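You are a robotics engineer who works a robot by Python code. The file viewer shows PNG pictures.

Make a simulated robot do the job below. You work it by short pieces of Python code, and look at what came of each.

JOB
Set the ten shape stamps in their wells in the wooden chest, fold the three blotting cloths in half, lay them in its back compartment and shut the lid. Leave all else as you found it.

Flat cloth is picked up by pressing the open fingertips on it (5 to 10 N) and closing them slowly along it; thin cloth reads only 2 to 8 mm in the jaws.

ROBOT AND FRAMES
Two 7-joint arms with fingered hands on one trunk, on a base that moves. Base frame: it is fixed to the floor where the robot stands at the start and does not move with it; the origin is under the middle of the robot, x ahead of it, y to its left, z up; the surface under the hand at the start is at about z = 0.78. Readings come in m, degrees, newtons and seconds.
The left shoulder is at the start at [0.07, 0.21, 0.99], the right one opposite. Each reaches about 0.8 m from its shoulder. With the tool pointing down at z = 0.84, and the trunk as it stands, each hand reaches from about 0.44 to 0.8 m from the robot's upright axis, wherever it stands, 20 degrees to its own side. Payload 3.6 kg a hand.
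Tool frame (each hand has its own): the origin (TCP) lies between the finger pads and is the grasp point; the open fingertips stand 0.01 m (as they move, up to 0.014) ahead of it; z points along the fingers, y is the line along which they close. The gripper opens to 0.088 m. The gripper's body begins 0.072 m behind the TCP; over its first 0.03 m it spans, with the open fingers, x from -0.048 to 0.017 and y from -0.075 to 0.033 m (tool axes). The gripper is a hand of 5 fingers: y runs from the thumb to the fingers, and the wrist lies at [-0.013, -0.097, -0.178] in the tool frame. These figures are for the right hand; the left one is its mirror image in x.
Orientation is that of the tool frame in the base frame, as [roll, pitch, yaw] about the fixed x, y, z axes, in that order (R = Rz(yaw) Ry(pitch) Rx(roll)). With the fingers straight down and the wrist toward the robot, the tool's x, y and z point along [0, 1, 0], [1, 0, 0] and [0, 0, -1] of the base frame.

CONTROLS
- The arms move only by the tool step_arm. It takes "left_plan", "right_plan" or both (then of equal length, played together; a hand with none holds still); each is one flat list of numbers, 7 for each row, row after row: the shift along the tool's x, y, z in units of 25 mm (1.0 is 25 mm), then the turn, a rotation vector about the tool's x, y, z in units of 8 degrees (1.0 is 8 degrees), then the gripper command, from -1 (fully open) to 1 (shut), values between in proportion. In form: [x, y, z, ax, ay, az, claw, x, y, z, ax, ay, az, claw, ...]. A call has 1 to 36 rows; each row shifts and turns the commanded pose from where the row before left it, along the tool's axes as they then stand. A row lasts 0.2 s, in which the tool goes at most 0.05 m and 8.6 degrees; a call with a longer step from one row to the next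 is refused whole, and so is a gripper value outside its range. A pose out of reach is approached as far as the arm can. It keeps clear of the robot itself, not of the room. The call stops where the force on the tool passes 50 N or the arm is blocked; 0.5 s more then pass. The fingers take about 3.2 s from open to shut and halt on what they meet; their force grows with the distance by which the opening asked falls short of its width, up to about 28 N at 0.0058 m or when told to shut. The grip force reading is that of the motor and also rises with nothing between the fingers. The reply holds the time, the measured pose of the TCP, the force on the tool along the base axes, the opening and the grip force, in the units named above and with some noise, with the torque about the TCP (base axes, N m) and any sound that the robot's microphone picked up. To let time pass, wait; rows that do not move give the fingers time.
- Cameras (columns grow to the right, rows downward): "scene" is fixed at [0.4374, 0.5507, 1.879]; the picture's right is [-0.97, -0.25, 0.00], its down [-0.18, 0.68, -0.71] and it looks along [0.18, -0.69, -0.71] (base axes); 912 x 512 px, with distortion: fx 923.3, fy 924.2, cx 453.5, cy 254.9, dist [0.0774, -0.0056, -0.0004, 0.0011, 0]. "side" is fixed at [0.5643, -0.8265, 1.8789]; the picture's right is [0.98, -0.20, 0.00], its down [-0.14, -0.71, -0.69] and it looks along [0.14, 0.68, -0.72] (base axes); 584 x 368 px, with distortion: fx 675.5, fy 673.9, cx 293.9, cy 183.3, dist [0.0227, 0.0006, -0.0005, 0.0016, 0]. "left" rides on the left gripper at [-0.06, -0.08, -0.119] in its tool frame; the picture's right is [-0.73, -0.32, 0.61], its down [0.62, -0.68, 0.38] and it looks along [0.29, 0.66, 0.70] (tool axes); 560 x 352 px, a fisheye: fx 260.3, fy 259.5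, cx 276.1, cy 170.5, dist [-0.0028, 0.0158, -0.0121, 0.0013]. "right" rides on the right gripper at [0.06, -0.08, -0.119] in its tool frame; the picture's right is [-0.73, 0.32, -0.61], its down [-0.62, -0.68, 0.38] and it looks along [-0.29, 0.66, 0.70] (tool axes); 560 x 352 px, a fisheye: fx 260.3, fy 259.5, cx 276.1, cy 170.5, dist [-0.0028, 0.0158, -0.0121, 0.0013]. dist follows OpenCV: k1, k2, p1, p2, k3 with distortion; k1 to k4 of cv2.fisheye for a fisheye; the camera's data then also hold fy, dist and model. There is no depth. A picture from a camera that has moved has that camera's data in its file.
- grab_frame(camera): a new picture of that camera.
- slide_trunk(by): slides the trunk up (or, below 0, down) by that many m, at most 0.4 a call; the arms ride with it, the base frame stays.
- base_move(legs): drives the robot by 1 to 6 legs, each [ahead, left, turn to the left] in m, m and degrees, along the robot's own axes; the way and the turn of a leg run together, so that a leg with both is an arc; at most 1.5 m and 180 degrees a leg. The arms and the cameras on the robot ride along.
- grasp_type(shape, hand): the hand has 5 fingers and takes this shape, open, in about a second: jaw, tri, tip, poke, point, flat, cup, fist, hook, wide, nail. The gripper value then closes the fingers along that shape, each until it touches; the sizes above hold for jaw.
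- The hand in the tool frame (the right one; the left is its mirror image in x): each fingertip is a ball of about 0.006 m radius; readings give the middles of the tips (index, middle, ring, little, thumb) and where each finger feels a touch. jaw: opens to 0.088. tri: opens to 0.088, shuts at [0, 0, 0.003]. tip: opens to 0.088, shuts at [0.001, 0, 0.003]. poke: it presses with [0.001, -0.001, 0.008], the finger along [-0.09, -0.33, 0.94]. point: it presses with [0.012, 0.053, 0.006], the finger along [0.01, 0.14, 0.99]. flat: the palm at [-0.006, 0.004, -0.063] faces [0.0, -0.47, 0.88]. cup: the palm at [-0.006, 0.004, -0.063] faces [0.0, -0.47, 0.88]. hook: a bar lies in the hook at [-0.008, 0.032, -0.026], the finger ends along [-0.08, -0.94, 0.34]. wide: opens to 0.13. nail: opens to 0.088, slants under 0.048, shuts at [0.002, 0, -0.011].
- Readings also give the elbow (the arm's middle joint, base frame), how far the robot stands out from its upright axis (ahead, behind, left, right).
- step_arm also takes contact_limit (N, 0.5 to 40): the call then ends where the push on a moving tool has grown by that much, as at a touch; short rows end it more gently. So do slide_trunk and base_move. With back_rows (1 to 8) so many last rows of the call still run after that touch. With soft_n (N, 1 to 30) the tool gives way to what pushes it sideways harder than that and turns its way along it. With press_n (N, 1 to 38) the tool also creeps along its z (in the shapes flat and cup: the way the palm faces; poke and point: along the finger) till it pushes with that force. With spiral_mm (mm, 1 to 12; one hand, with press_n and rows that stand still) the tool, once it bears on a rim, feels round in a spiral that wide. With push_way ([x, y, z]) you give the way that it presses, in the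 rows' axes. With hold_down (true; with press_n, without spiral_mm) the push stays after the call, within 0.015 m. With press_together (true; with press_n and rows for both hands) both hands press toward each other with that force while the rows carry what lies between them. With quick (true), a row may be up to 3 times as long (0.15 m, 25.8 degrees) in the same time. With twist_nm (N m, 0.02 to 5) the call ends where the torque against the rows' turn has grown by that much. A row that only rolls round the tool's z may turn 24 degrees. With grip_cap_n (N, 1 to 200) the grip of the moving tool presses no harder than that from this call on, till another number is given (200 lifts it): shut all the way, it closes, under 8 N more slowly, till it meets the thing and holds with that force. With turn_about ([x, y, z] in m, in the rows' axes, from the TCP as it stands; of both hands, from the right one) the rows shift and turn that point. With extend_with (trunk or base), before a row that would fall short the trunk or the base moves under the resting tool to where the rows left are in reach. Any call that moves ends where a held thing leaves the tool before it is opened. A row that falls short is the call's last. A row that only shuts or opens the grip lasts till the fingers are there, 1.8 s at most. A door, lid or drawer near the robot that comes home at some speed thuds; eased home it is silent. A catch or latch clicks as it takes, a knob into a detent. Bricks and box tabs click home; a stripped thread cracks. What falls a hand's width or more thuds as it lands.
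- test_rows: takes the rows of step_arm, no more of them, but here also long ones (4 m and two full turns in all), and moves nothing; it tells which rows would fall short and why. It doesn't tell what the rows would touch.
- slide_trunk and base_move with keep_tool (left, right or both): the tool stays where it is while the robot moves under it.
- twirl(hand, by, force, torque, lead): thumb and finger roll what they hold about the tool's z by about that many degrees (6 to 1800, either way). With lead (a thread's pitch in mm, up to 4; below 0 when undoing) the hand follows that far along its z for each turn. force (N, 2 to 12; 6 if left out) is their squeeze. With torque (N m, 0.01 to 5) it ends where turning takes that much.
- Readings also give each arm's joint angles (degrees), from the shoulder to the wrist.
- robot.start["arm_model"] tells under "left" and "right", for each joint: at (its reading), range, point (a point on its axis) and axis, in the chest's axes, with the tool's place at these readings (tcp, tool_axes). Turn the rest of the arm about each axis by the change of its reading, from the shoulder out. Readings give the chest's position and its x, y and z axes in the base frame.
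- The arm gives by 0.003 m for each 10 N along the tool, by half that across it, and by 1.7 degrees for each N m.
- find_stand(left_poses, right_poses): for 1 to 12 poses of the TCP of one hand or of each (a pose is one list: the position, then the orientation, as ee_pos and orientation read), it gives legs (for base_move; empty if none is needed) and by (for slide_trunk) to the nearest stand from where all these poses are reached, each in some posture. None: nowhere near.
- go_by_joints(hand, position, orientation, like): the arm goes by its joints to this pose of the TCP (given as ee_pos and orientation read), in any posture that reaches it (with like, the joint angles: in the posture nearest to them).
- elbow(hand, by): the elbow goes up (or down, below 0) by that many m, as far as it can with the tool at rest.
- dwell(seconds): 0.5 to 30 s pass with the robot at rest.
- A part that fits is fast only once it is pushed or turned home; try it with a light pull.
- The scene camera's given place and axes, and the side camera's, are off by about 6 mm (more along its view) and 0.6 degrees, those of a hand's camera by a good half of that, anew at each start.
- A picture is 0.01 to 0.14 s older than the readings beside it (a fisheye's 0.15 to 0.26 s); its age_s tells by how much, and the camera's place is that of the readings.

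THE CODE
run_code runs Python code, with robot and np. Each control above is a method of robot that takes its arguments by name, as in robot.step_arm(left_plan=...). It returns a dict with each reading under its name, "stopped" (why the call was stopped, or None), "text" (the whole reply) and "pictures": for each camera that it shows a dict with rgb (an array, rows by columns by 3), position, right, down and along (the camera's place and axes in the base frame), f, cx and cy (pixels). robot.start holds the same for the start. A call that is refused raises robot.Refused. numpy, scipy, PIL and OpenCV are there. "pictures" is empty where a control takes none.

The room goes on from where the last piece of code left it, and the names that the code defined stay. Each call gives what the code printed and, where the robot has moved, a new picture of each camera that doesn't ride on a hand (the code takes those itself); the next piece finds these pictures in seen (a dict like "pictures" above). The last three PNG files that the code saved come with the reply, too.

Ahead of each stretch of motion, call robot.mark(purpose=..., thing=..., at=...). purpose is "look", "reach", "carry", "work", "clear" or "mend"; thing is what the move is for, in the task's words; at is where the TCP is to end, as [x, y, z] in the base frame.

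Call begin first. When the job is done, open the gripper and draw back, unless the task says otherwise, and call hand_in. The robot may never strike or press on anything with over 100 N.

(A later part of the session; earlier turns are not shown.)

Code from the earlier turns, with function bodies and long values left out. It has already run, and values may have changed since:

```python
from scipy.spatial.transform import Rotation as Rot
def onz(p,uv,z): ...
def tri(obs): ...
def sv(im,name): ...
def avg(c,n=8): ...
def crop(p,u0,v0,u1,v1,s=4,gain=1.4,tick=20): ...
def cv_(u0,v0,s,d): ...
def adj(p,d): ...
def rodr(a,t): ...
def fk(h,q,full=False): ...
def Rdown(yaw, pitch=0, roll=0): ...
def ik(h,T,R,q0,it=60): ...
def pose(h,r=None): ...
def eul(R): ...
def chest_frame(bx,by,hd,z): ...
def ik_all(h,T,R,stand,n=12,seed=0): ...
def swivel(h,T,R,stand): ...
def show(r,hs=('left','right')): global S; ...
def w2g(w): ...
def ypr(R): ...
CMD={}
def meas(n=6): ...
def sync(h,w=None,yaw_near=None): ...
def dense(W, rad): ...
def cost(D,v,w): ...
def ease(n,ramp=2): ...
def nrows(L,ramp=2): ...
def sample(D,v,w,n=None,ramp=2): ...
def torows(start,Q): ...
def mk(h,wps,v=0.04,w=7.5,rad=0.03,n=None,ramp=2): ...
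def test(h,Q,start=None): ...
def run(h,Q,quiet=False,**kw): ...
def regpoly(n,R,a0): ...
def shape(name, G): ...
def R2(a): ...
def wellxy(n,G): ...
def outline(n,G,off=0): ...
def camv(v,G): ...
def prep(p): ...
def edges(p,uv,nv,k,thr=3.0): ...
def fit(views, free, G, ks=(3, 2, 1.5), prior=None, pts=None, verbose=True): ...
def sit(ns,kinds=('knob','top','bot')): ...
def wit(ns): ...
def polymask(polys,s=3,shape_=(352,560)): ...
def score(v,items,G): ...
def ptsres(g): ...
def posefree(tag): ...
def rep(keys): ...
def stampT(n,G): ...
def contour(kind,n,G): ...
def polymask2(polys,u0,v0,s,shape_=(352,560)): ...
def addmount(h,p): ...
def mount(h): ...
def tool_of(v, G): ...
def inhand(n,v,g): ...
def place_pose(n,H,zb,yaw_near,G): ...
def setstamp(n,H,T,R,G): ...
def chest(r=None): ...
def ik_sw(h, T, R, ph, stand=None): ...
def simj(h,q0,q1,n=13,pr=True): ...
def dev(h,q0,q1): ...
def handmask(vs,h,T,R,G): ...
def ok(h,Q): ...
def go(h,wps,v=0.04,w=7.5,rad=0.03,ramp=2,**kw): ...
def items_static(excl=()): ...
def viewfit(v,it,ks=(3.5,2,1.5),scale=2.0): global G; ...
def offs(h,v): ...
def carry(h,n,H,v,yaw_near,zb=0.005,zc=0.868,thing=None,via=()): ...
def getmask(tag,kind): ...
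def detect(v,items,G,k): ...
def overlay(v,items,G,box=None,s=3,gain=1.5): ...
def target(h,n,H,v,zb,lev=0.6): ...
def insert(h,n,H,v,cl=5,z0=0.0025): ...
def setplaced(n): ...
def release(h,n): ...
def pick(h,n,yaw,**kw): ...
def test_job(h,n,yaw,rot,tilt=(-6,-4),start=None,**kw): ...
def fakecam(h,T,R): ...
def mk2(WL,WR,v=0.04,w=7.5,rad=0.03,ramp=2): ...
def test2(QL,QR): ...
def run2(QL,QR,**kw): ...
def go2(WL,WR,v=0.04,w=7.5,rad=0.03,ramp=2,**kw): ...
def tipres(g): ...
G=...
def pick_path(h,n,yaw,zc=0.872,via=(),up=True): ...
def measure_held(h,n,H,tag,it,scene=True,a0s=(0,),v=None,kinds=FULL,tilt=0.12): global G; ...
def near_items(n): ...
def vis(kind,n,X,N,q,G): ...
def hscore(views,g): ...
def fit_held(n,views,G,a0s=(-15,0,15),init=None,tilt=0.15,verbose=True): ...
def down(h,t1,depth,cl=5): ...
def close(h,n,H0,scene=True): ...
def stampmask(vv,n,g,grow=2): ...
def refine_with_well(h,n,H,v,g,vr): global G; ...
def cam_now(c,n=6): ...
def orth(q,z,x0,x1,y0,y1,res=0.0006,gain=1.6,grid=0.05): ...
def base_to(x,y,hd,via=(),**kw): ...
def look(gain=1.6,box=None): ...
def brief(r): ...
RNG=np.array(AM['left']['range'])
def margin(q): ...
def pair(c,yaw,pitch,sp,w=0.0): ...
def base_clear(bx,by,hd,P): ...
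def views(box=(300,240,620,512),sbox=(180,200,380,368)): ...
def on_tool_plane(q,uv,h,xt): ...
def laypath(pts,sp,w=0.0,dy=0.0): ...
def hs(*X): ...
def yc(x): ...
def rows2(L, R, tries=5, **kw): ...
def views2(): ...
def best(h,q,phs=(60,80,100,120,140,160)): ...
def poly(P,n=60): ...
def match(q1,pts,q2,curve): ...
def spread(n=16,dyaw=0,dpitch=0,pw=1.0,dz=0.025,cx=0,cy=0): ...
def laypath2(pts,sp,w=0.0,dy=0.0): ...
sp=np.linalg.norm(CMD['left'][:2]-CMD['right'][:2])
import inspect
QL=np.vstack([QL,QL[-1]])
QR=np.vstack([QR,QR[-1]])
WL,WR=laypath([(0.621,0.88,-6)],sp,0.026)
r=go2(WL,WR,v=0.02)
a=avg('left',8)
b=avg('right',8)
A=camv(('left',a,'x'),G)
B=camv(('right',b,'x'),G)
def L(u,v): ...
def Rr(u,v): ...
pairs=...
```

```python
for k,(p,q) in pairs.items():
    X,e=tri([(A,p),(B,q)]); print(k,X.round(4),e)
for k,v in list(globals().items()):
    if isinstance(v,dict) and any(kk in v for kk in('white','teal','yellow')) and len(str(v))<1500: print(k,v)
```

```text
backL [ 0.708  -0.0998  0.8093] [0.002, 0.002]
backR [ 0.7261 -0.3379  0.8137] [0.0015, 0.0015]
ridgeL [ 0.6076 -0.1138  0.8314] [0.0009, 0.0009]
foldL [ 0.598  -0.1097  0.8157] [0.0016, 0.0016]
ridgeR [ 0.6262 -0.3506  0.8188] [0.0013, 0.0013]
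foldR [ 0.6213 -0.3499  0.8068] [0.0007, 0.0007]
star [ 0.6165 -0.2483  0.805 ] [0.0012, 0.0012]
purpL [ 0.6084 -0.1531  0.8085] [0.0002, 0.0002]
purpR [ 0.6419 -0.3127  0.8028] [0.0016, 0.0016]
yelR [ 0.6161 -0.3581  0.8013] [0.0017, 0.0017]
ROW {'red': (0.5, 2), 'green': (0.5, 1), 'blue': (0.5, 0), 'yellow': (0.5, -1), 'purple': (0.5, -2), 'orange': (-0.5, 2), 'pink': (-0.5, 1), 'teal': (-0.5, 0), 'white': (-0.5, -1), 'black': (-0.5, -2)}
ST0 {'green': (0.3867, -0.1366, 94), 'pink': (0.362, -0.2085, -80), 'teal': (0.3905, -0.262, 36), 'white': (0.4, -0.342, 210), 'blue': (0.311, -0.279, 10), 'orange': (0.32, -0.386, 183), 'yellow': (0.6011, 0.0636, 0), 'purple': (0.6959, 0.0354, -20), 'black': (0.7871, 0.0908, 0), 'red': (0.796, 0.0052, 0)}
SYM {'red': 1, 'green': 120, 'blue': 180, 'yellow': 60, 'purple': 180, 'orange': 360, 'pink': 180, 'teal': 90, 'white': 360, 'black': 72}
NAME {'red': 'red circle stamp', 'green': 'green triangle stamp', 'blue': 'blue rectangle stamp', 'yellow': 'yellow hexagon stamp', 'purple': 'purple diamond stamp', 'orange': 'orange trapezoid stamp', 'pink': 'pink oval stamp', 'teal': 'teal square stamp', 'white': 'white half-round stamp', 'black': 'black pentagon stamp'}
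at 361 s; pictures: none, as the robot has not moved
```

```python
s0=camv(('scene',robot.start['pictures']['scene'],'x'),G); d0=camv(('side',robot.start['pictures']['side'],'x'),G)
sv(np.hstack([orth(s0,0.786,0.2,0.9,-0.45,0.6,0.0012),orth(d0,0.786,0.2,0.9,-0.45,0.6,0.0012)]),'o.png')
```

```text
at 361 s; pictures: o.png
```

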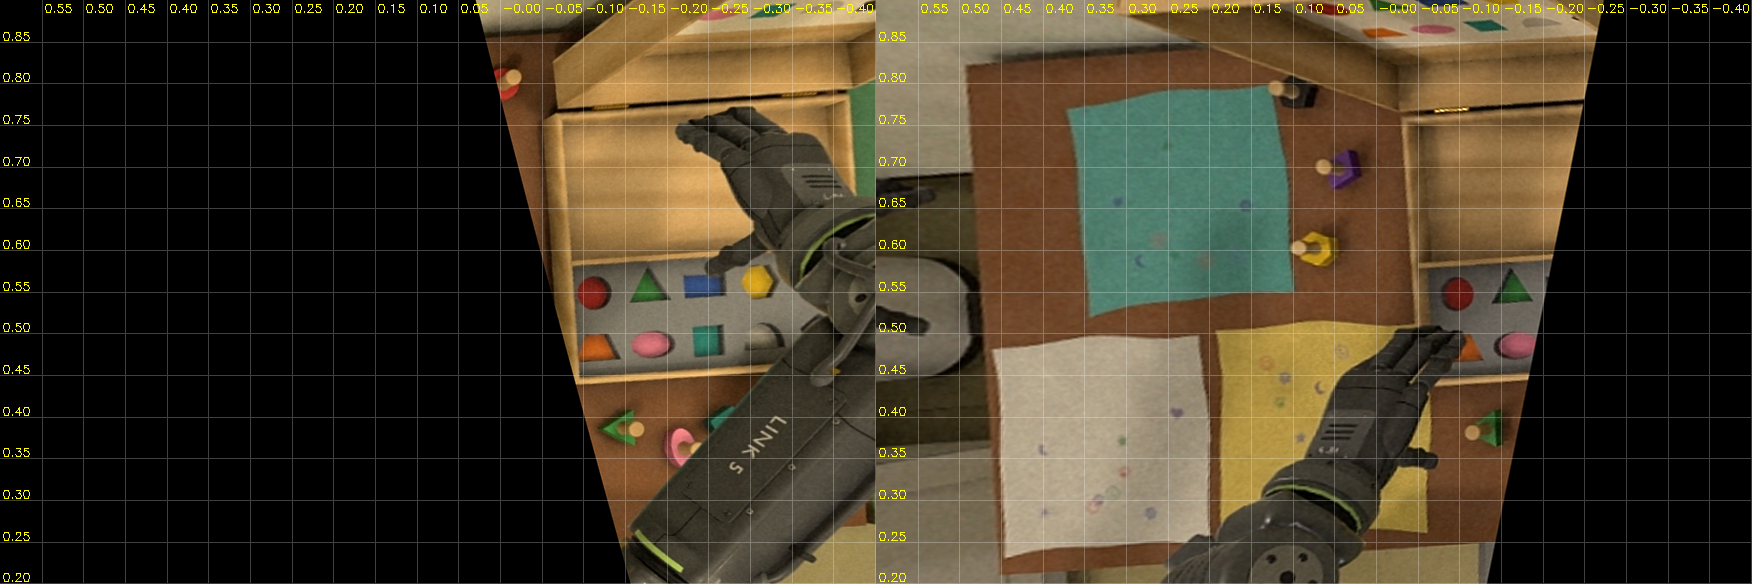

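```python
for k,(p,q) in {'h1r':(L(132,437),Rr(580,48)),'h2l':(L(595,45),Rr(1040,450))}.items():
    X,e=tri([(A,p),(B,q)]); print(k,X.round(4),e)
sc=avg('scene',10); sd=avg('side',14)
SC=camv(('scene',sc,'x'),G); SD=camv(('side',sd,'x'),G)
sv(np.hstack([crop(sc,280,150,350,230,10,1.6,10),crop(sd,355,185,405,265,10,2.0,10)]),'tab.png')
sv(crop(sc,230,90,430,490,3,1.6,20),'lid.png')
print(r['text'])
```

```text
h1r [ 0.7534 -0.1347  0.8181] [0.0025, 0.0025]
h2l [ 0.7627 -0.3113  0.8189] [0.0012, 0.0012]
t: 360.9
left_ee_pos: [0.6133, -0.1286, 0.8804]
left_orientation: [173.8, 0.0, 94.0]
left_ft_force: [0.3, 0.2, 0.3]
left_wrist_torque: [-0.04, 0.06, 0.0]
left_width: 0.024
left_finger_force: 0.1
left_shape: tip
left_fingertips: [[0.0001, 0.0182, 0.0033], [0.0071, -0.0029, -0.0391], [0.0208, -0.006, -0.0466], [0.0313, -0.0073, -0.0517], [0.0014, -0.0191, 0.0025]]
left_joint angles: [81.3, 12.9, -105.2, 81.6, 37.5, -63.7, 88.9]
left_elbow: [0.357, 0.118, 1.142]
right_ee_pos: [0.6272, -0.3365, 0.881]
right_orientation: [173.8, -0.1, 93.8]
right_ft_force: [0.5, 0.4, -0.3]
right_wrist_torque: [-0.03, 0.01, -0.05]
right_width: 0.0259
right_finger_force: 0.0
right_shape: tip
right_fingertips: [[-0.0005, 0.0193, 0.0029], [-0.0074, -0.0034, -0.0399], [-0.0205, -0.0062, -0.0468], [-0.0313, -0.007, -0.0527], [0.0003, -0.0191, 0.0024]]
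right_joint angles: [79.8, 49.0, -102.6, 96.4, 36.3, -49.0, 73.7]
right_elbow: [0.325, -0.561, 1.15]
left joints allow a turn about the tool's z of: [50.0, -70.0]
right joints allow a turn about the tool's z of: [110.0, -30.0]
trunk travel left (down, up): [-0.731, 0.209]
robot x, y, heading: [0.0062, -0.1623, 4.2]
stands out: [0.64, 0.27, 0.32, 0.5]
chest position: [0.0106, -0.1607, 1.1954]
chest axes: [[0.9972, 0.0746, -0.0034], [-0.0746, 0.9972, 0.0008], [0.0035, -0.0006, 1.0]]
at 361 s; pictures: tab.png, lid.png
```

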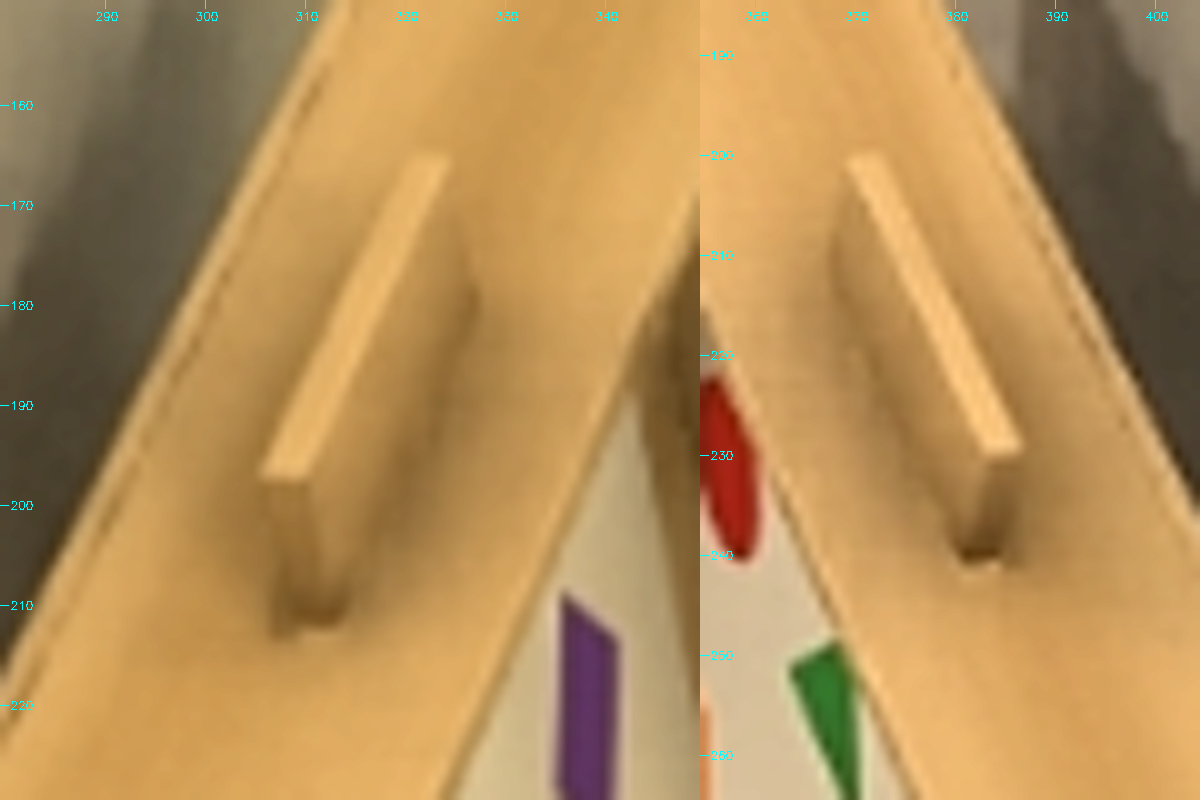

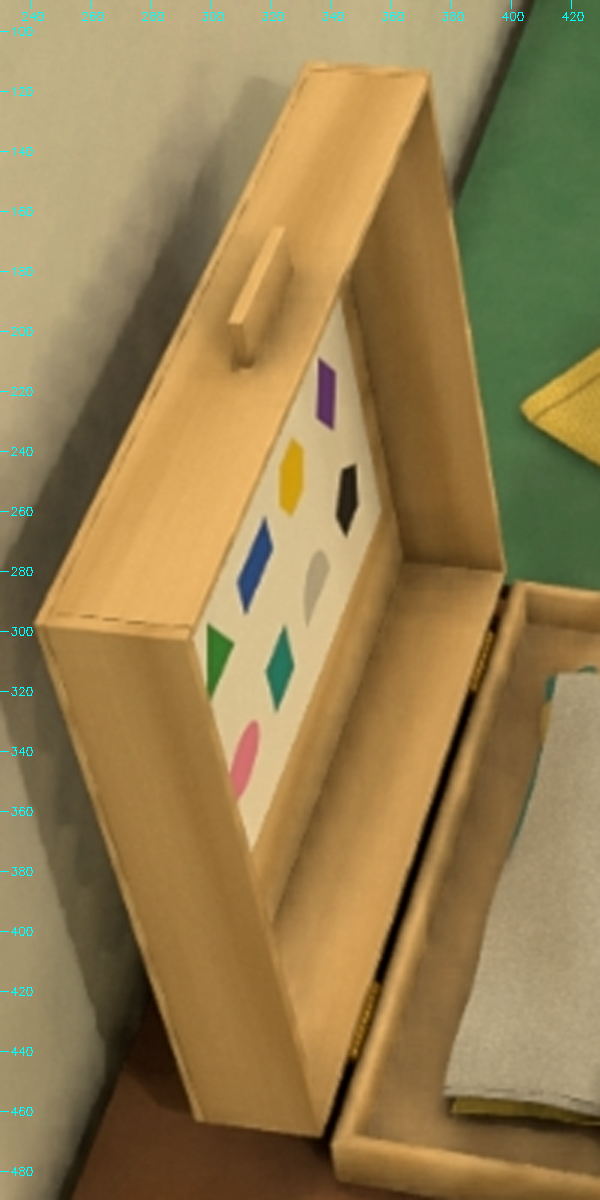

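```python
for off in (0,-0.45):
    for k,(p,q) in {'tabL':((307.8,197),(370.8,200)),'tabR':((322.8,165),(384.5,229.5))}.items():
        X,e=tri([(SC,np.array(p)+off),(SD,np.array(q)+off)]); print(off,k,X.round(4),e)
sv(np.hstack([crop(sc,330,400,380,480,10,1.6,10),crop(sc,370,260,420,340,10,1.6,10),crop(sd,295,255,345,335,10,2.0,10)]),'tab.png')
sv(crop(sd,295,140,455,368,5,2.0,10),'lid.png')
```

```text
0 tabL [ 0.8069 -0.1901  1.1588] [0.0001, 0.0001]
0 tabR [ 0.81   -0.2486  1.1594] [0.0, 0.0]
-0.45 tabL [ 0.8067 -0.1896  1.1597] [0.0004, 0.0004]
-0.45 tabR [ 0.8099 -0.2481  1.1602] [0.0005, 0.0005]
at 361 s; pictures: tab.png, lid.png
```

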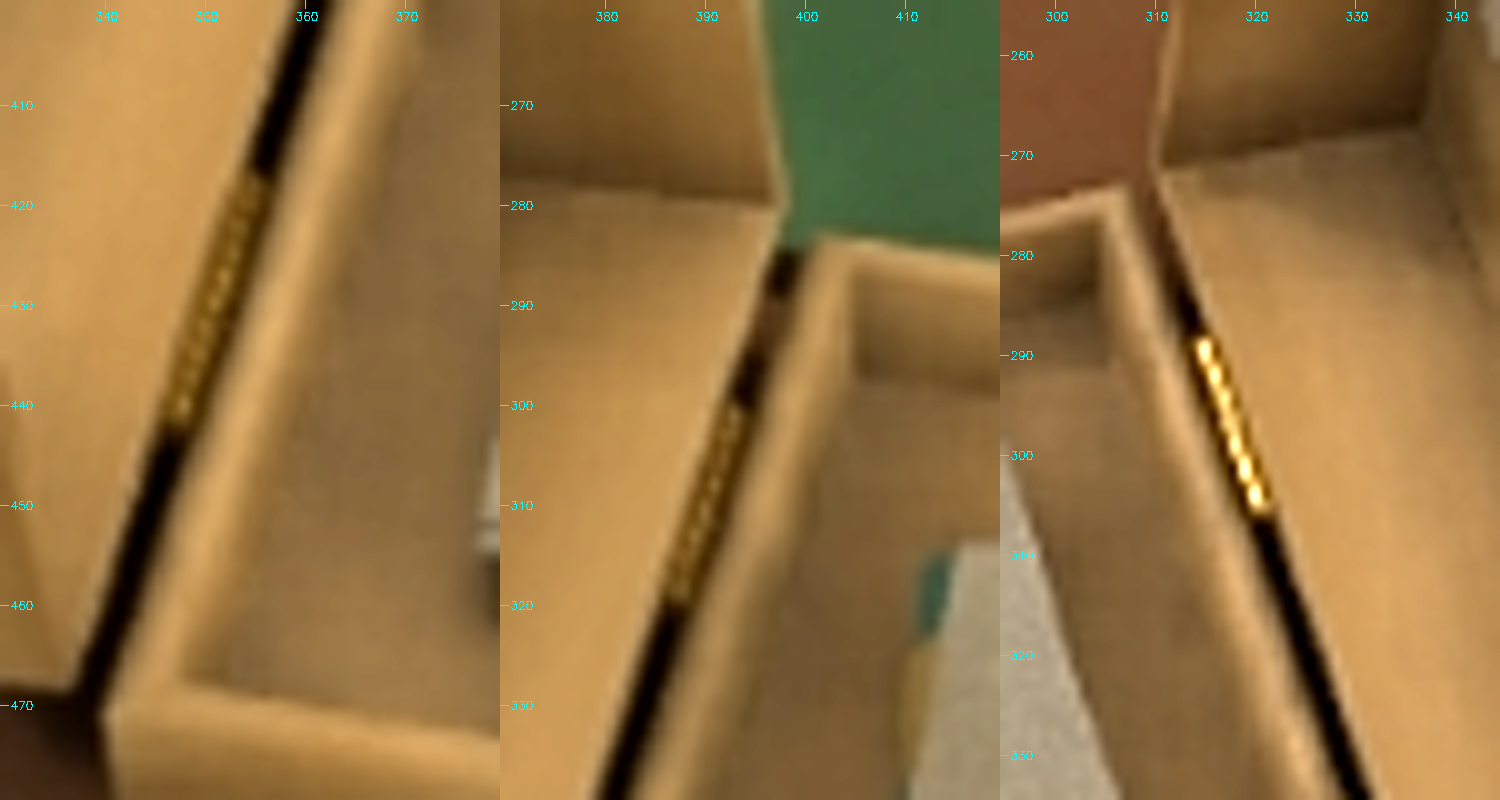

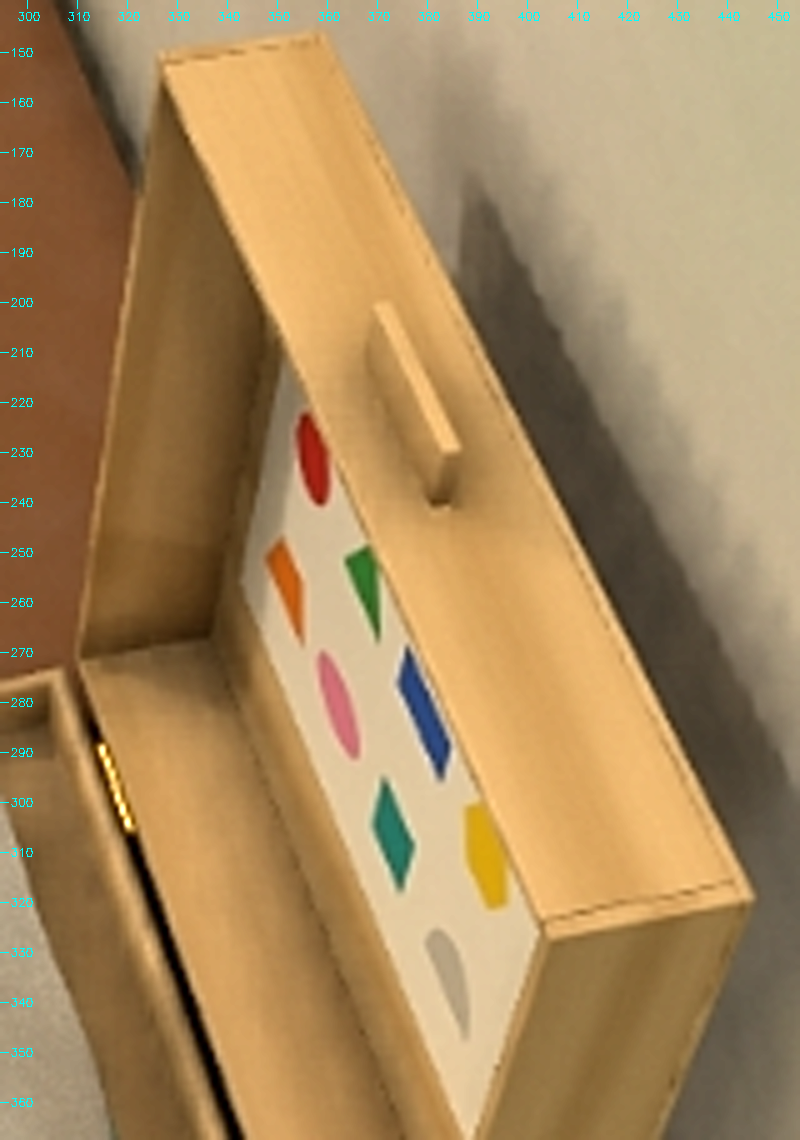

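```python
for k,(p,q) in {'h1l':((346.6,441.8),(314.0,287.8)),'h1r':((354.8,416.6),(320.0,305.5)),'rimTL':((293,299),(326.5,150)),'rimTR':((372.5,113),(403.3,326.5)),'bkTL':((241.5,297.5),(359.5,146.5)),'bkTR':((331,110),(445,318.5)),'rimBL':((337.3,468.3),(309.8,271))}.items():
    X,e=tri([(SC,np.array(p)),(SD,np.array(q))]); print(k,X.round(4),e)
print(onz(SC,(386.2,319.3),0.815),onz(SC,(393,299.5),0.815))
print(RNG)
```

```text
h1l [ 0.7524 -0.0925  0.8206] [0.0005, 0.0005]
h1r [ 0.7549 -0.1336  0.8204] [0.0007, 0.0007]
rimTL [ 0.7736 -0.0528  1.1389] [0.0004, 0.0004]
rimTR [ 0.7947 -0.3911  1.1375] [0.0006, 0.0006]
bkTL [ 0.8309 -0.0471  1.1312] [0.0001, 0.0001]
bkTR [ 0.8521 -0.3879  1.1337] [0.0004, 0.0004]
rimBL [ 0.752  -0.0519  0.8198] [0.0007, 0.0007]
[ 0.7689 -0.3161  0.815 ] [ 0.771  -0.3573  0.815 ]
[[ -66.  170.]
 [ -23.  147.]
 [-147.  147.]
 [   2.  144.]
 [-164.  164.]
 [ -81.   81.]
 [-172.  172.]]
at 361 s; pictures: none, as the robot has not moved
```

```python
YAW=3.5; ex=np.array([np.cos(np.radians(YAW)),np.sin(np.radians(YAW)),0]); ey=np.array([-ex[1],ex[0],0]); ez=np.array([0,0,1.])
TAB=np.array([0.8085,-0.2193,1.159]); H0=np.array([0.759,-0.2225,0.8188]); H0=H0+ey*((TAB-H0)@ey)
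TH0=3.9
def lidax(th):
    t=np.radians(th); return np.sin(t)*ex+np.cos(t)*ez, np.cos(t)*ex-np.sin(t)*ez
el,en=lidax(TH0); LT,NT=(TAB-H0)@el,(TAB-H0)@en; print(H0,LT,NT)
def lidpose(th,p,l=0.3328,n=None,w=0.0,dy=0.0):
    n=NT if n is None else n
    el,en=lidax(th); c=H0+l*el+n*en+dy*ey
    T=c-Rdown(YAW,p,0)@np.array([0,0,0.003])
    return np.r_[T,YAW,p,0,w]
for th,p in [(4,-10),(4,-20),(4,-30),(-10,-25),(-25,-32),(-45,-42),(-65,-52),(-80,-57),(-90,-60)]:
    q=lidpose(th,p); print(th,p,q[:3].round(3))
    for ph in (50,70,90,110,130):
        s=ik_sw('right',q[:3],Rdown(*q[3:6]),ph)
        if s: print('    ',ph,int(margin(s[0])),s[0].round().astype(int).tolist(),int(margin(s[1])))
```

```text
[ 0.759  -0.2223  0.8188] 0.3427859560168579 0.026349359182669944
4 -10 [ 0.808 -0.219  1.152]
4 -20 [ 0.807 -0.219  1.152]
     50 18 [111, 7, -128, 39, 95, -37, 43] 18
     70 33 [105, 10, -108, 39, 77, -44, 42] 33
     90 31 [99, 11, -88, 39, 61, -50, 39] 31
     110 25 [92, 10, -69, 39, 45, -55, 34] 25
     130 21 [87, 6, -49, 39, 30, -59, 27] 13
4 -30 [ 0.807 -0.219  1.152]
     50 17 [113, 12, -129, 55, 64, -31, 74] 17
     70 37 [105, 17, -109, 55, 53, -39, 66] 37
     90 34 [96, 18, -89, 55, 42, -46, 56] 26
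     110 29 [87, 16, -68, 55, 31, -52, 47] 15
     130 25 [79, 12, -49, 54, 20, -56, 36] 3
-10 -25 [ 0.726 -0.224  1.154]
     50 16 [124, 21, -131, 82, 60, -41, 85] 16
     70 29 [112, 28, -110, 82, 52, -52, 75] 29
     90 19 [98, 30, -88, 82, 43, -62, 64] 19
     110 11 [84, 27, -66, 82, 33, -70, 52] 11
     130 4 [73, 20, -46, 82, 22, -76, 40] 4
-25 -32 [ 0.641 -0.23   1.134]
     50 12 [131, 29, -134, 110, 36, -55, 111] 12
     70 16 [115, 38, -113, 110, 33, -64, 95] 16
     90 8 [94, 41, -88, 110, 28, -73, 80] 8
     110 1 [74, 37, -64, 110, 21, -80, 64] 1
     130 -3 [59, 27, -43, 110, 12, -84, 48] -4
-45 -42 [ 0.541 -0.236  1.075]
     50 -3 [-56, 150, 41, 135, 12, -84, 131] -3
     70 -6 [-73, 138, 60, 135, 7, -87, 112] -9
     90 -7 [83, 47, -95, 135, 1, -89, 93] -15
     110 -6 [57, 44, -68, 135, -6, -88, 75] -10
     130 -4 [38, 34, -47, 135, -11, -85, 56] -4
-65 -52 [ 0.467 -0.24   0.985]
     50 -36 [-80, 160, 32, 138, -11, -118, 139] -36
     70 -30 [-92, 146, 46, 138, -25, -112, 119] -30
     90 -45 [-112, 136, 67, 138, -37, -102, 102] -45
     110 -8 [42, 47, -86, 138, -44, -90, 88] -8
     130 5 [18, 42, -61, 138, -49, -76, 74] 5
-80 -57 [ 0.434 -0.242  0.904]
     50 -49 [-97, 168, 25, 126, -19, -130, 144] -49
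     70 -41 [-107, 154, 39, 126, -39, -121, 124] -41
     90 -56 [-122, 142, 57, 126, -53, -108, 111] -56
     110 -77 [-144, 135, 81, 126, -63, -93, 101] -77
     130 -101 [-168, 137, 108, 126, -71, -76, 94] -101
-90 -60 [ 0.424 -0.243  0.847]
     50 -50 [-108, 172, 23, 113, -21, -132, 148] -50
     70 -50 [-116, 158, 37, 113, -43, -123, 130] -50
     90 -63 [-129, 146, 54, 113, -59, -110, 118] -63
     110 -81 [-148, 140, 77, 113, -71, -94, 110] -81
     130 -103 [-169, 140, 103, 113, -81, -78, 106] -103
at 361 s; pictures: none, as the robot has not moved
```

```python
am=robot.start['arm_model']['right']
print(am)
def eul(q): return list(map(float,q[:3]))+list(map(float,Rot.from_matrix(Rdown(*q[3:6])).as_euler('xyz',degrees=True)))
for p0,p1 in [(-30,-60),(-30,-55),(-25,-50)]:
    P=[eul(lidpose(th,np.interp(th,[-90,4],[p1,p0]))) for th in np.linspace(4,-90,8)]
    for h in ('right','left'):
        x=robot.find_stand(**{h+'_poses':P}); print(p0,p1,h,x['text'] if isinstance(x,dict) and 'text' in x else x)
```

```text
{'at': [-4.95, 134.08, 33.42, 92.03, -58.12, 73.59, -154.81], 'range': [[-66.0, 170.0], [-23.0, 147.0], [-147.0, 147.0], [2.0, 144.0], [-164.0, 164.0], [-81.0, 81.0], [-172.0, 172.0]], 'point': [[0.0677, -0.1412, 0.0005], [0.0677, -0.2091, 0.0006], [0.0731, -0.2752, 0.0644], [0.1108, -0.4181, 0.2229], [0.1938, -0.4005, 0.2713], [0.3646, -0.3195, 0.3304], [0.3978, -0.3196, 0.2866]], 'axis': [[0.0, -1.0, 0.0012], [-0.9965, 0.0001, 0.0841], [0.0585, -0.7176, 0.694], [-0.4984, 0.5814, 0.6431], [0.8624, 0.4087, 0.2988], [-0.3389, 0.9045, -0.259], [0.6044, -0.0017, -0.7967]], 'slides': [False, False, False, False, False, False, False], 'tcp': [0.462, -0.3073, 0.1529], 'tool_axes': [[0.0002, 1.0, -0.0019], [1.0, -0.0002, 0.0032], [0.0032, -0.0019, -1.0]]}
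-30 -60 right legs: [[0.075, 0.0, 0.0]]
by: 0.1
-30 -60 left legs: [[0.0, -0.075, 0.0], [0.0, 0.0, -30.0]]
by: 0.0
-30 -55 right legs: [[0.075, 0.0, 0.0]]
by: 0.1
-30 -55 left legs: [[0.0, -0.075, 0.0], [0.0, 0.0, -30.0]]
by: 0.1
-25 -50 right legs: [[0.075, 0.0, 0.0]]
by: 0.1
-25 -50 left legs: [[0.0, -0.075, 0.0], [0.0, 0.0, -30.0]]
by: 0.1
at 361 s; pictures: scene, side
```

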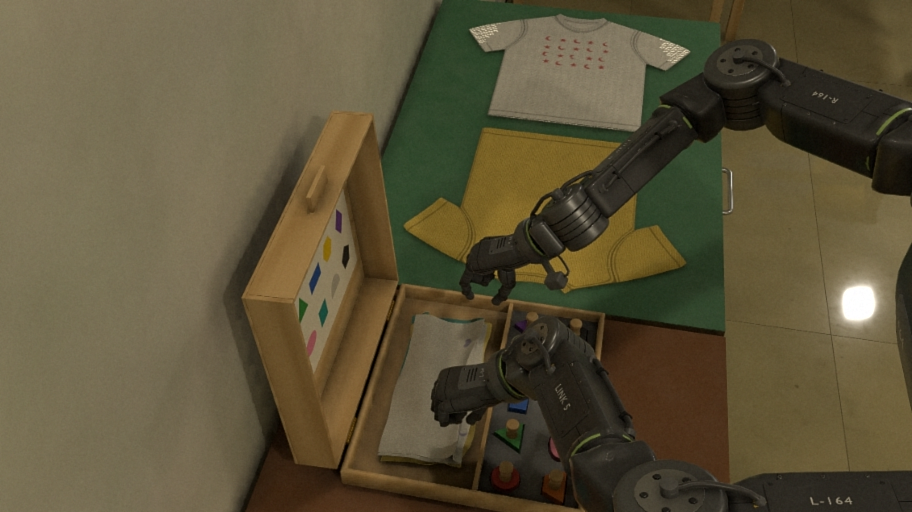

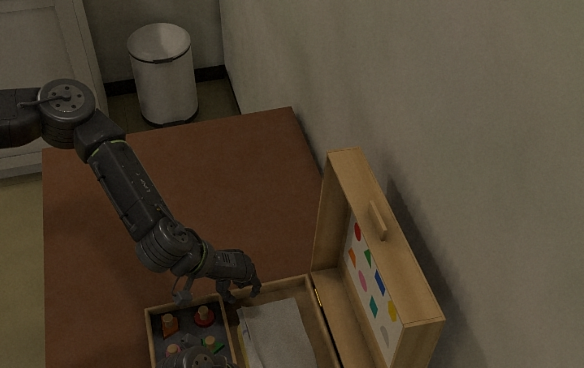

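```python
for h in ('right','left'):
    T,R,pts,axs=fk(h,np.zeros(7),True); print(h,T.round(3),'\n',R.round(3),'\n',pts.round(3),'\n',axs.round(3))
```

```text
right [ 0.04  -0.197 -0.798] 
 [[ 0.     0.8   -0.6  ]
 [ 1.    -0.001 -0.001]
 [-0.001 -0.6   -0.8  ]] 
 [[ 0.068 -0.141  0.   ]
 [ 0.068 -0.209  0.001]
 [ 0.068 -0.209 -0.091]
 [ 0.097 -0.209 -0.306]
 [ 0.069 -0.21  -0.399]
 [ 0.069 -0.21  -0.597]
 [ 0.069 -0.21  -0.652]] 
 [[ 0.    -1.     0.001]
 [-1.    -0.    -0.002]
 [ 0.002 -0.001 -1.   ]
 [-0.    -1.     0.001]
 [ 0.002 -0.001 -1.   ]
 [-0.    -1.     0.001]
 [ 0.002 -0.001 -1.   ]]
left [ 0.04   0.198 -0.798] 
 [[ 0.     0.8   -0.6  ]
 [ 1.    -0.001 -0.001]
 [-0.001 -0.6   -0.8  ]] 
 [[ 0.068  0.144  0.   ]
 [ 0.068  0.211 -0.   ]
 [ 0.068  0.211 -0.092]
 [ 0.097  0.211 -0.307]
 [ 0.069  0.211 -0.4  ]
 [ 0.069  0.211 -0.598]
 [ 0.069  0.211 -0.653]] 
 [[ 0.    -1.     0.001]
 [ 1.    -0.     0.002]
 [-0.002  0.001  1.   ]
 [-0.    -1.     0.001]
 [-0.002  0.001  1.   ]
 [-0.    -1.     0.001]
 [-0.002  0.001  1.   ]]
at 361 s; pictures: none, as the robot has not moved
```

```python
R0T=np.array([[0,0.8,-0.6],[1,0,0],[0,-0.6,-0.8]]); e0=np.array([0.029,0,-0.3066]); f0=np.array([-0.029,0,-0.2913])
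PH=np.arange(20,181,5.)
def ikv(h,T,R,stand,PH=PH):
    c,Rc=chest_frame(*stand); sg=1 if h=='left' else -1
    Tl=Rc.T@(np.array(T)-c); Rl=Rc.T@R
    sh=np.array([0.0677,sg*0.2103,0]); W=Tl+Rl@np.array([sg*0.0126,-0.0969,-0.1779]); d=np.linalg.norm(W-sh)
    L1,L2=np.linalg.norm(e0),np.linalg.norm(f0)
    if d>0.592 or d<0.12: return None
    bend=np.arccos((d*d-L1*L1-L2*L2)/(2*L1*L2)); q4=bend+np.arctan2(0.029,0.3066)+np.arctan2(0.029,0.2913)
    R4=Rot.from_euler('y',-q4).as_matrix(); w0=e0+R4@f0; u0=w0/d; p0=e0-u0*(e0@u0); r=np.linalg.norm(p0); p0/=r
    u=(W-sh)/d; e1=np.array([0,0,1.])-u*u[2]; e1/=np.linalg.norm(e1); e2=np.cross(e1,u)*sg
    p=np.cos(np.radians(PH))[:,None]*e1+np.sin(np.radians(PH))[:,None]*e2
    F=np.stack([np.tile(u,(len(PH),1)),p,np.cross(u,p)],2); Ru=F@np.stack([u0,p0,np.cross(u0,p0)],0)
    a=Rot.from_matrix(Ru).as_euler('YXZ',degrees=True); Rw=(Ru@R4).transpose(0,2,1)@(Rl@R0T.T)
    b=Rot.from_matrix(Rw).as_euler('ZYZ',degrees=True)
    Q=np.c_[-a[:,0],sg*a[:,1],sg*a[:,2],np.full(len(PH),np.degrees(q4)),sg*b[:,0],-b[:,1],sg*b[:,2]]
    E=c+(sh+(Ru@e0))@Rc.T
    return Q,E,c+Rc@W
ST=(0.0106,-0.1607,4.27,1.1954)
q=lidpose(-25,-32); Q,E,W=ikv('right',q[:3],Rdown(*q[3:6]),ST,np.array([50,70,90.])); print(Q.round())
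Q,E,W=ikv('left',CMD['left'][:3],Rdown(*CMD['left'][3:6]),ST,np.array([80,90,100.])); print(Q.round(),E.round(3))
def mg(Q): return np.minimum(Q-RNG[:,0],RNG[:,1]-Q).min(1)
def elbow_ok(E,stand):
    c,Rc=chest_frame(*stand); El=(E-c)@Rc
    return ((np.abs(El[:,1])>0.22)|(El[:,0]>0.24))&((E[:,2]>0.87)|(E[:,0]<0.15))
def arcscore(h,poses,stand,full=False):
    out=[]
    for T,R in poses:
        x=ikv(h,T,R,stand)
        if x is None: return -999
        m=np.where(elbow_ok(x[1],stand),mg(x[0]),-200); i=m.argmax(); out.append((m[i],PH[i],x[0][i].round().astype(int).tolist(),x[1][i].round(2).tolist()))
    return out if full else min(o[0] for o in out)
import itertools,time
t0=time.time(); res=[]
THS=[4,-15,-30,-45,-60,-75,-90]
PS=[(lidpose(th,np.interp(th,[-90,4],[-58,-30]))[:3],Rdown(YAW,np.interp(th,[-90,4],[-58,-30]),0)) for th in THS]
for h in('right','left'):
  for bx,by,hd,z in itertools.product([-0.1,-0.05,0.0106],[-0.3,-0.16,-0.05,0.05],[-25,4.27,30],[0.8,0.9,1.0,1.1,1.2,1.3]):
    res.append((arcscore(h,PS,(bx,by,hd,z)),h,bx,by,hd,z))
res.sort(reverse=True); print(time.time()-t0)
for x in res[:15]: print(x)
for x in res:
    if x[2:5]==(0.0106,-0.16,4.27): print(x)
```

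```text
[[ 131.   29. -134.  110.   36.  -55.  111.]
 [ 115.   38. -113.  110.   33.  -64.   95.]
 [  94.   41.  -88.  110.   28.  -73.   80.]]
[[  82.   12. -107.   81.   39.  -62.   89.]
 [  76.   14.  -98.   81.   34.  -66.   83.]
 [  70.   14.  -89.   81.   29.  -70.   77.]] [[0.361 0.114 1.147]
 [0.353 0.12  1.118]
 [0.344 0.121 1.09 ]]
0.15173077583312988
(np.float64(24.88801476354942), 'left', -0.1, -0.3, -25, 1.3)
(np.float64(20.642857421723036), 'right', -0.1, -0.05, 30, 1.3)
(np.float64(20.126359658467365), 'right', -0.1, -0.16, 30, 1.3)
(np.float64(17.77160391181676), 'right', -0.05, -0.3, 30, 1.3)
(np.float64(17.64569472440948), 'right', -0.1, 0.05, 30, 1.3)
(np.float64(17.570230114196264), 'right', 0.0106, 0.05, 4.27, 1.3)
(np.float64(17.507587668124657), 'right', 0.0106, -0.16, 4.27, 1.3)
(np.float64(15.541603675371192), 'left', -0.05, -0.3, -25, 1.3)
(np.float64(13.604723015951294), 'right', 0.0106, -0.05, 4.27, 1.3)
(np.float64(13.514533486513585), 'left', 0.0106, -0.3, 4.27, 1.3)
(np.float64(12.157427504905826), 'right', -0.05, 0.05, 30, 1.3)
(np.float64(11.403567209408493), 'right', -0.05, -0.05, 30, 1.3)
(np.float64(10.84228447160939), 'right', -0.05, -0.16, 30, 1.3)
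(np.float64(10.443409551190655), 'left', -0.1, -0.3, -25, 1.2)
(np.float64(8.390300810845154), 'right', -0.05, 0.05, 30, 1.2)
(np.float64(17.507587668124657), 'right', 0.0106, -0.16, 4.27, 1.3)
(np.float64(4.4552268011819365), 'right', 0.0106, -0.16, 4.27, 1.2)
(np.float64(-9.381384012543165), 'right', 0.0106, -0.16, 4.27, 1.1)
(-999, 'right', 0.0106, -0.16, 4.27, 1.0)
(-999, 'right', 0.0106, -0.16, 4.27, 0.9)
(-999, 'right', 0.0106, -0.16, 4.27, 0.8)
(-999, 'left', 0.0106, -0.16, 4.27, 1.3)
(-999, 'left', 0.0106, -0.16, 4.27, 1.2)
(-999, 'left', 0.0106, -0.16, 4.27, 1.1)
(-999, 'left', 0.0106, -0.16, 4.27, 1.0)
(-999, 'left', 0.0106, -0.16, 4.27, 0.9)
(-999, 'left', 0.0106, -0.16, 4.27, 0.8)
at 361 s; pictures: none, as the robot has not moved
```

```python
for z in (1.25,1.3,1.35,1.39):
    print(z)
    o=arcscore('right',PS,(0.0106,-0.1607,4.27,z),True)
    if o==-999: print('far'); continue
    for th,x in zip(THS,o): print('  ',th,round(x[0]),x[1:])
```

```text
1.25
   4 41 (np.float64(75.0), [98, 18, -105, 56, 43, -39, 71], [0.4, -0.41, 1.28])
   -15 25 (np.float64(65.0), [110, 32, -119, 98, 23, -56, 103], [0.37, -0.48, 1.33])
   -30 11 (np.float64(165.0), [27, 6, -21, 119, -14, -70, 23], [0.26, -0.38, 0.99])
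   -45 12 (np.float64(150.0), [16, 23, -34, 132, -25, -68, 45], [0.2, -0.46, 0.98])
   -60 11 (np.float64(135.0), [12, 38, -54, 133, -47, -69, 73], [0.18, -0.53, 1.0])
   -75 22 (np.float64(150.0), [-7, 33, -49, 122, -74, -57, 89], [0.09, -0.52, 0.98])
   -90 39 (np.float64(175.0), [-21, 17, -34, 101, -113, -42, 119], [0.02, -0.45, 0.96])
1.3
   4 41 (np.float64(85.0), [88, 18, -96, 55, 31, -40, 71], [0.4, -0.41, 1.29])
   -15 24 (np.float64(65.0), [104, 31, -121, 97, 16, -57, 108], [0.37, -0.48, 1.35])
   -30 20 (np.float64(170.0), [19, 4, -19, 116, -17, -61, 22], [0.22, -0.37, 1.02])
   -45 18 (np.float64(145.0), [13, 27, -39, 126, -32, -63, 56], [0.19, -0.48, 1.03])
   -60 19 (np.float64(140.0), [5, 35, -51, 125, -56, -61, 79], [0.15, -0.52, 1.04])
   -75 32 (np.float64(160.0), [-14, 26, -42, 112, -87, -47, 98], [0.06, -0.48, 1.02])
   -90 35 (np.float64(180.0), [-19, 12, -31, 88, -127, -44, 133], [0.02, -0.42, 1.01])
1.35
   4 40 (np.float64(90.0), [81, 17, -91, 52, 23, -38, 73], [0.4, -0.4, 1.3])
   -15 26 (np.float64(165.0), [32, 5, -20, 94, -12, -55, 26], [0.28, -0.37, 1.11])
   -30 28 (np.float64(170.0), [14, 5, -20, 112, -20, -52, 27], [0.2, -0.37, 1.06])
   -45 24 (np.float64(145.0), [9, 28, -41, 120, -40, -56, 64], [0.17, -0.49, 1.08])
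   -60 28 (np.float64(150.0), [-4, 29, -44, 116, -66, -50, 84], [0.1, -0.49, 1.07])
   -75 41 (np.float64(170.0), [-17, 18, -35, 100, -104, -40, 113], [0.04, -0.45, 1.06])
   -90 28 (np.float64(175.0), [-13, 11, -36, 72, -129, -53, 141], [0.05, -0.41, 1.05])
1.39
   4 38 (np.float64(90.0), [77, 15, -92, 47, 18, -34, 77], [0.39, -0.39, 1.32])
   -15 31 (np.float64(160.0), [31, 8, -24, 90, -15, -50, 33], [0.27, -0.38, 1.14])
   -30 32 (np.float64(160.0), [14, 13, -27, 108, -25, -49, 41], [0.2, -0.41, 1.1])
   -45 30 (np.float64(150.0), [4, 24, -38, 114, -46, -49, 67], [0.15, -0.47, 1.11])
   -60 36 (np.float64(160.0), [-10, 21, -37, 108, -77, -41, 90], [0.07, -0.46, 1.1])
   -75 38 (np.float64(170.0), [-15, 16, -36, 89, -112, -43, 123], [0.05, -0.44, 1.09])
   -90 22 (np.float64(175.0), [-7, 7, -37, 56, -134, -59, 150], [0.08, -0.39, 1.08])
at 361 s; pictures: none, as the robot has not moved
```

```python
def pit(th,p0=-28,p1=-60): return np.interp(th,[-90,4],[p1,p0])
def arc(a,b,n,w=0.0,**k): return np.array([lidpose(th,pit(th),w=w,**k) for th in np.linspace(a,b,n)])
for dz in (0.0,0.1,0.14,0.18):
    st=CMD['right'].copy()
    g=lidpose(TH0,pit(TH0),w=0.03); up=g+np.array([-0.012,0,0.035,0,0,0,0]); mid=np.array([0.70,-0.25,1.19,YAW,-25,0,0.03])
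    sh=np.array([0,0,dz,0,0,0,0])
    Q=np.vstack([sample(dense([st,mid-sh,up-sh,g-sh],0.03),0.04,7.5,10),arc(TH0,-90,25)[1:]-sh])
    print(dz,test('right',Q))
```

```text
0.0 every row is in reach
right fingertips at the last pose, as now bent (base frame): [[0.435, -0.242, 0.862], [0.388, -0.252, 0.864], [0.381, -0.266, 0.865], [0.377, -0.276, 0.867], [0.415, -0.243, 0.83]]
0.1 every row is in reach
right fingertips at the last pose, as now bent (base frame): [[0.435, -0.242, 0.762], [0.388, -0.252, 0.764], [0.381, -0.266, 0.765], [0.377, -0.276, 0.767], [0.416, -0.243, 0.73]]
0.14 every row is in reach
right fingertips at the last pose, as now bent (base frame): [[0.435, -0.242, 0.722], [0.388, -0.252, 0.724], [0.381, -0.266, 0.725], [0.377, -0.276, 0.727], [0.416, -0.243, 0.69]]
0.18 right hand would fall short: row 16 (row 16: the arm would meet the other arm; short by 0.014 m and 1.0 degrees; another posture of the arm reaches the last pose; with extend_with the robot looks for a place from which the rows are in reach)
right fingertips at the last pose, as now bent (base frame): [[0.435, -0.242, 0.682], [0.388, -0.252, 0.684], [0.381, -0.266, 0.685], [0.377, -0.276, 0.687], [0.416, -0.243, 0.649]]
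at 361 s; pictures: scene, side
```

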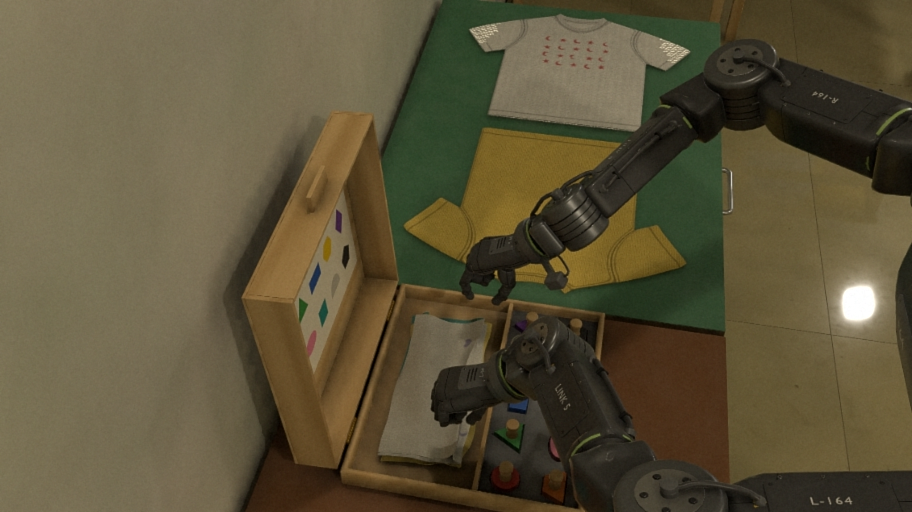

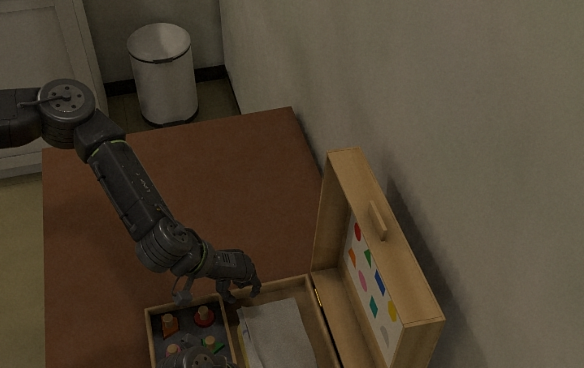

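```python
g=lidpose(TH0,pit(TH0),w=0.03); up=g+np.array([-0.010,0,0.032,0,0,0,0])
robot.mark(purpose='reach',thing='lid of the wooden chest',at=[float(v) for v in g[:3].round(3)])
r=robot.slide_trunk(by=0.12); show(r)
for h in('left','right'): sync(h)
mid=np.array([0.70,-0.255,1.175,YAW,-24,0,0.03])
Lr=np.array([0.50,0.10,1.03,0,-15,0,0.088])
r=go2([Lr],[mid,up],v=0.035,rad=0.06)
b=avg('right',5); a=avg('left',3); sc=avg('scene',5); sd=avg('side',8)
sv(np.hstack([crop(a,0,0,560,352,1.5,1.5,0),crop(b,0,0,560,352,1.5,1.5,0)]),'hands.png')
sv(np.hstack([crop(sc,270,110,390,230,6,1.6,10),crop(sd,335,160,425,250,8,2.0,10)]),'tab.png')
```

```text
left t 362.9 [ 0.6135 -0.1285  0.9997] yaw 4.0 z-axis [ 0.108  0.008 -0.994] F [0.0, 0.3, 0.0] w 0.024 ff 0.0 q [81.4, 12.9, -105.3, 81.5, 37.6, -63.6, 88.9] elb [0.357, 0.118, 1.261]
right t 362.9 [ 0.6278 -0.3368  1.    ] yaw 3.7 z-axis [ 0.106  0.009 -0.994] F [0.4, 0.0, 0.2] w 0.0259 ff 0.1 q [80.4, 48.9, -103.4, 96.2, 36.5, -48.7, 74.1] elb [0.326, -0.56, 1.271]
left t 366.4 [0.5012 0.1004 1.0306] yaw -0.1 z-axis [ 0.252 -0.002 -0.968] F [-0.1, 0.1, 0.5] w 0.0761 ff 0.0 q [85.7, 63.9, -113.2, 123.9, 15.2, -53.3, 89.0] elb [0.198, 0.33, 1.292]
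right t 366.4 [ 0.7959 -0.2182  1.1832] yaw 3.7 z-axis [ 0.465  0.032 -0.885] F [0.1, 0.1, -0.3] w 0.0297 ff 0.0 q [89.9, 20.8, -93.7, 60.4, 35.1, -44.1, 67.1] elb [0.394, -0.424, 1.313]
  err left [1.2 0.4 0.6] [-0.1  0.4 -0.1]
  err right [-0.5  1.2 -0.5] [0.1 0.2 0.3]
  rows 11 ["left joints allow a turn about the tool's z of: [50.0, -30.0]", "right joints allow a turn about the tool's z of: [50.0, -20.0]"]
at 367 s; pictures: scene, side, hands.png, tab.png
```

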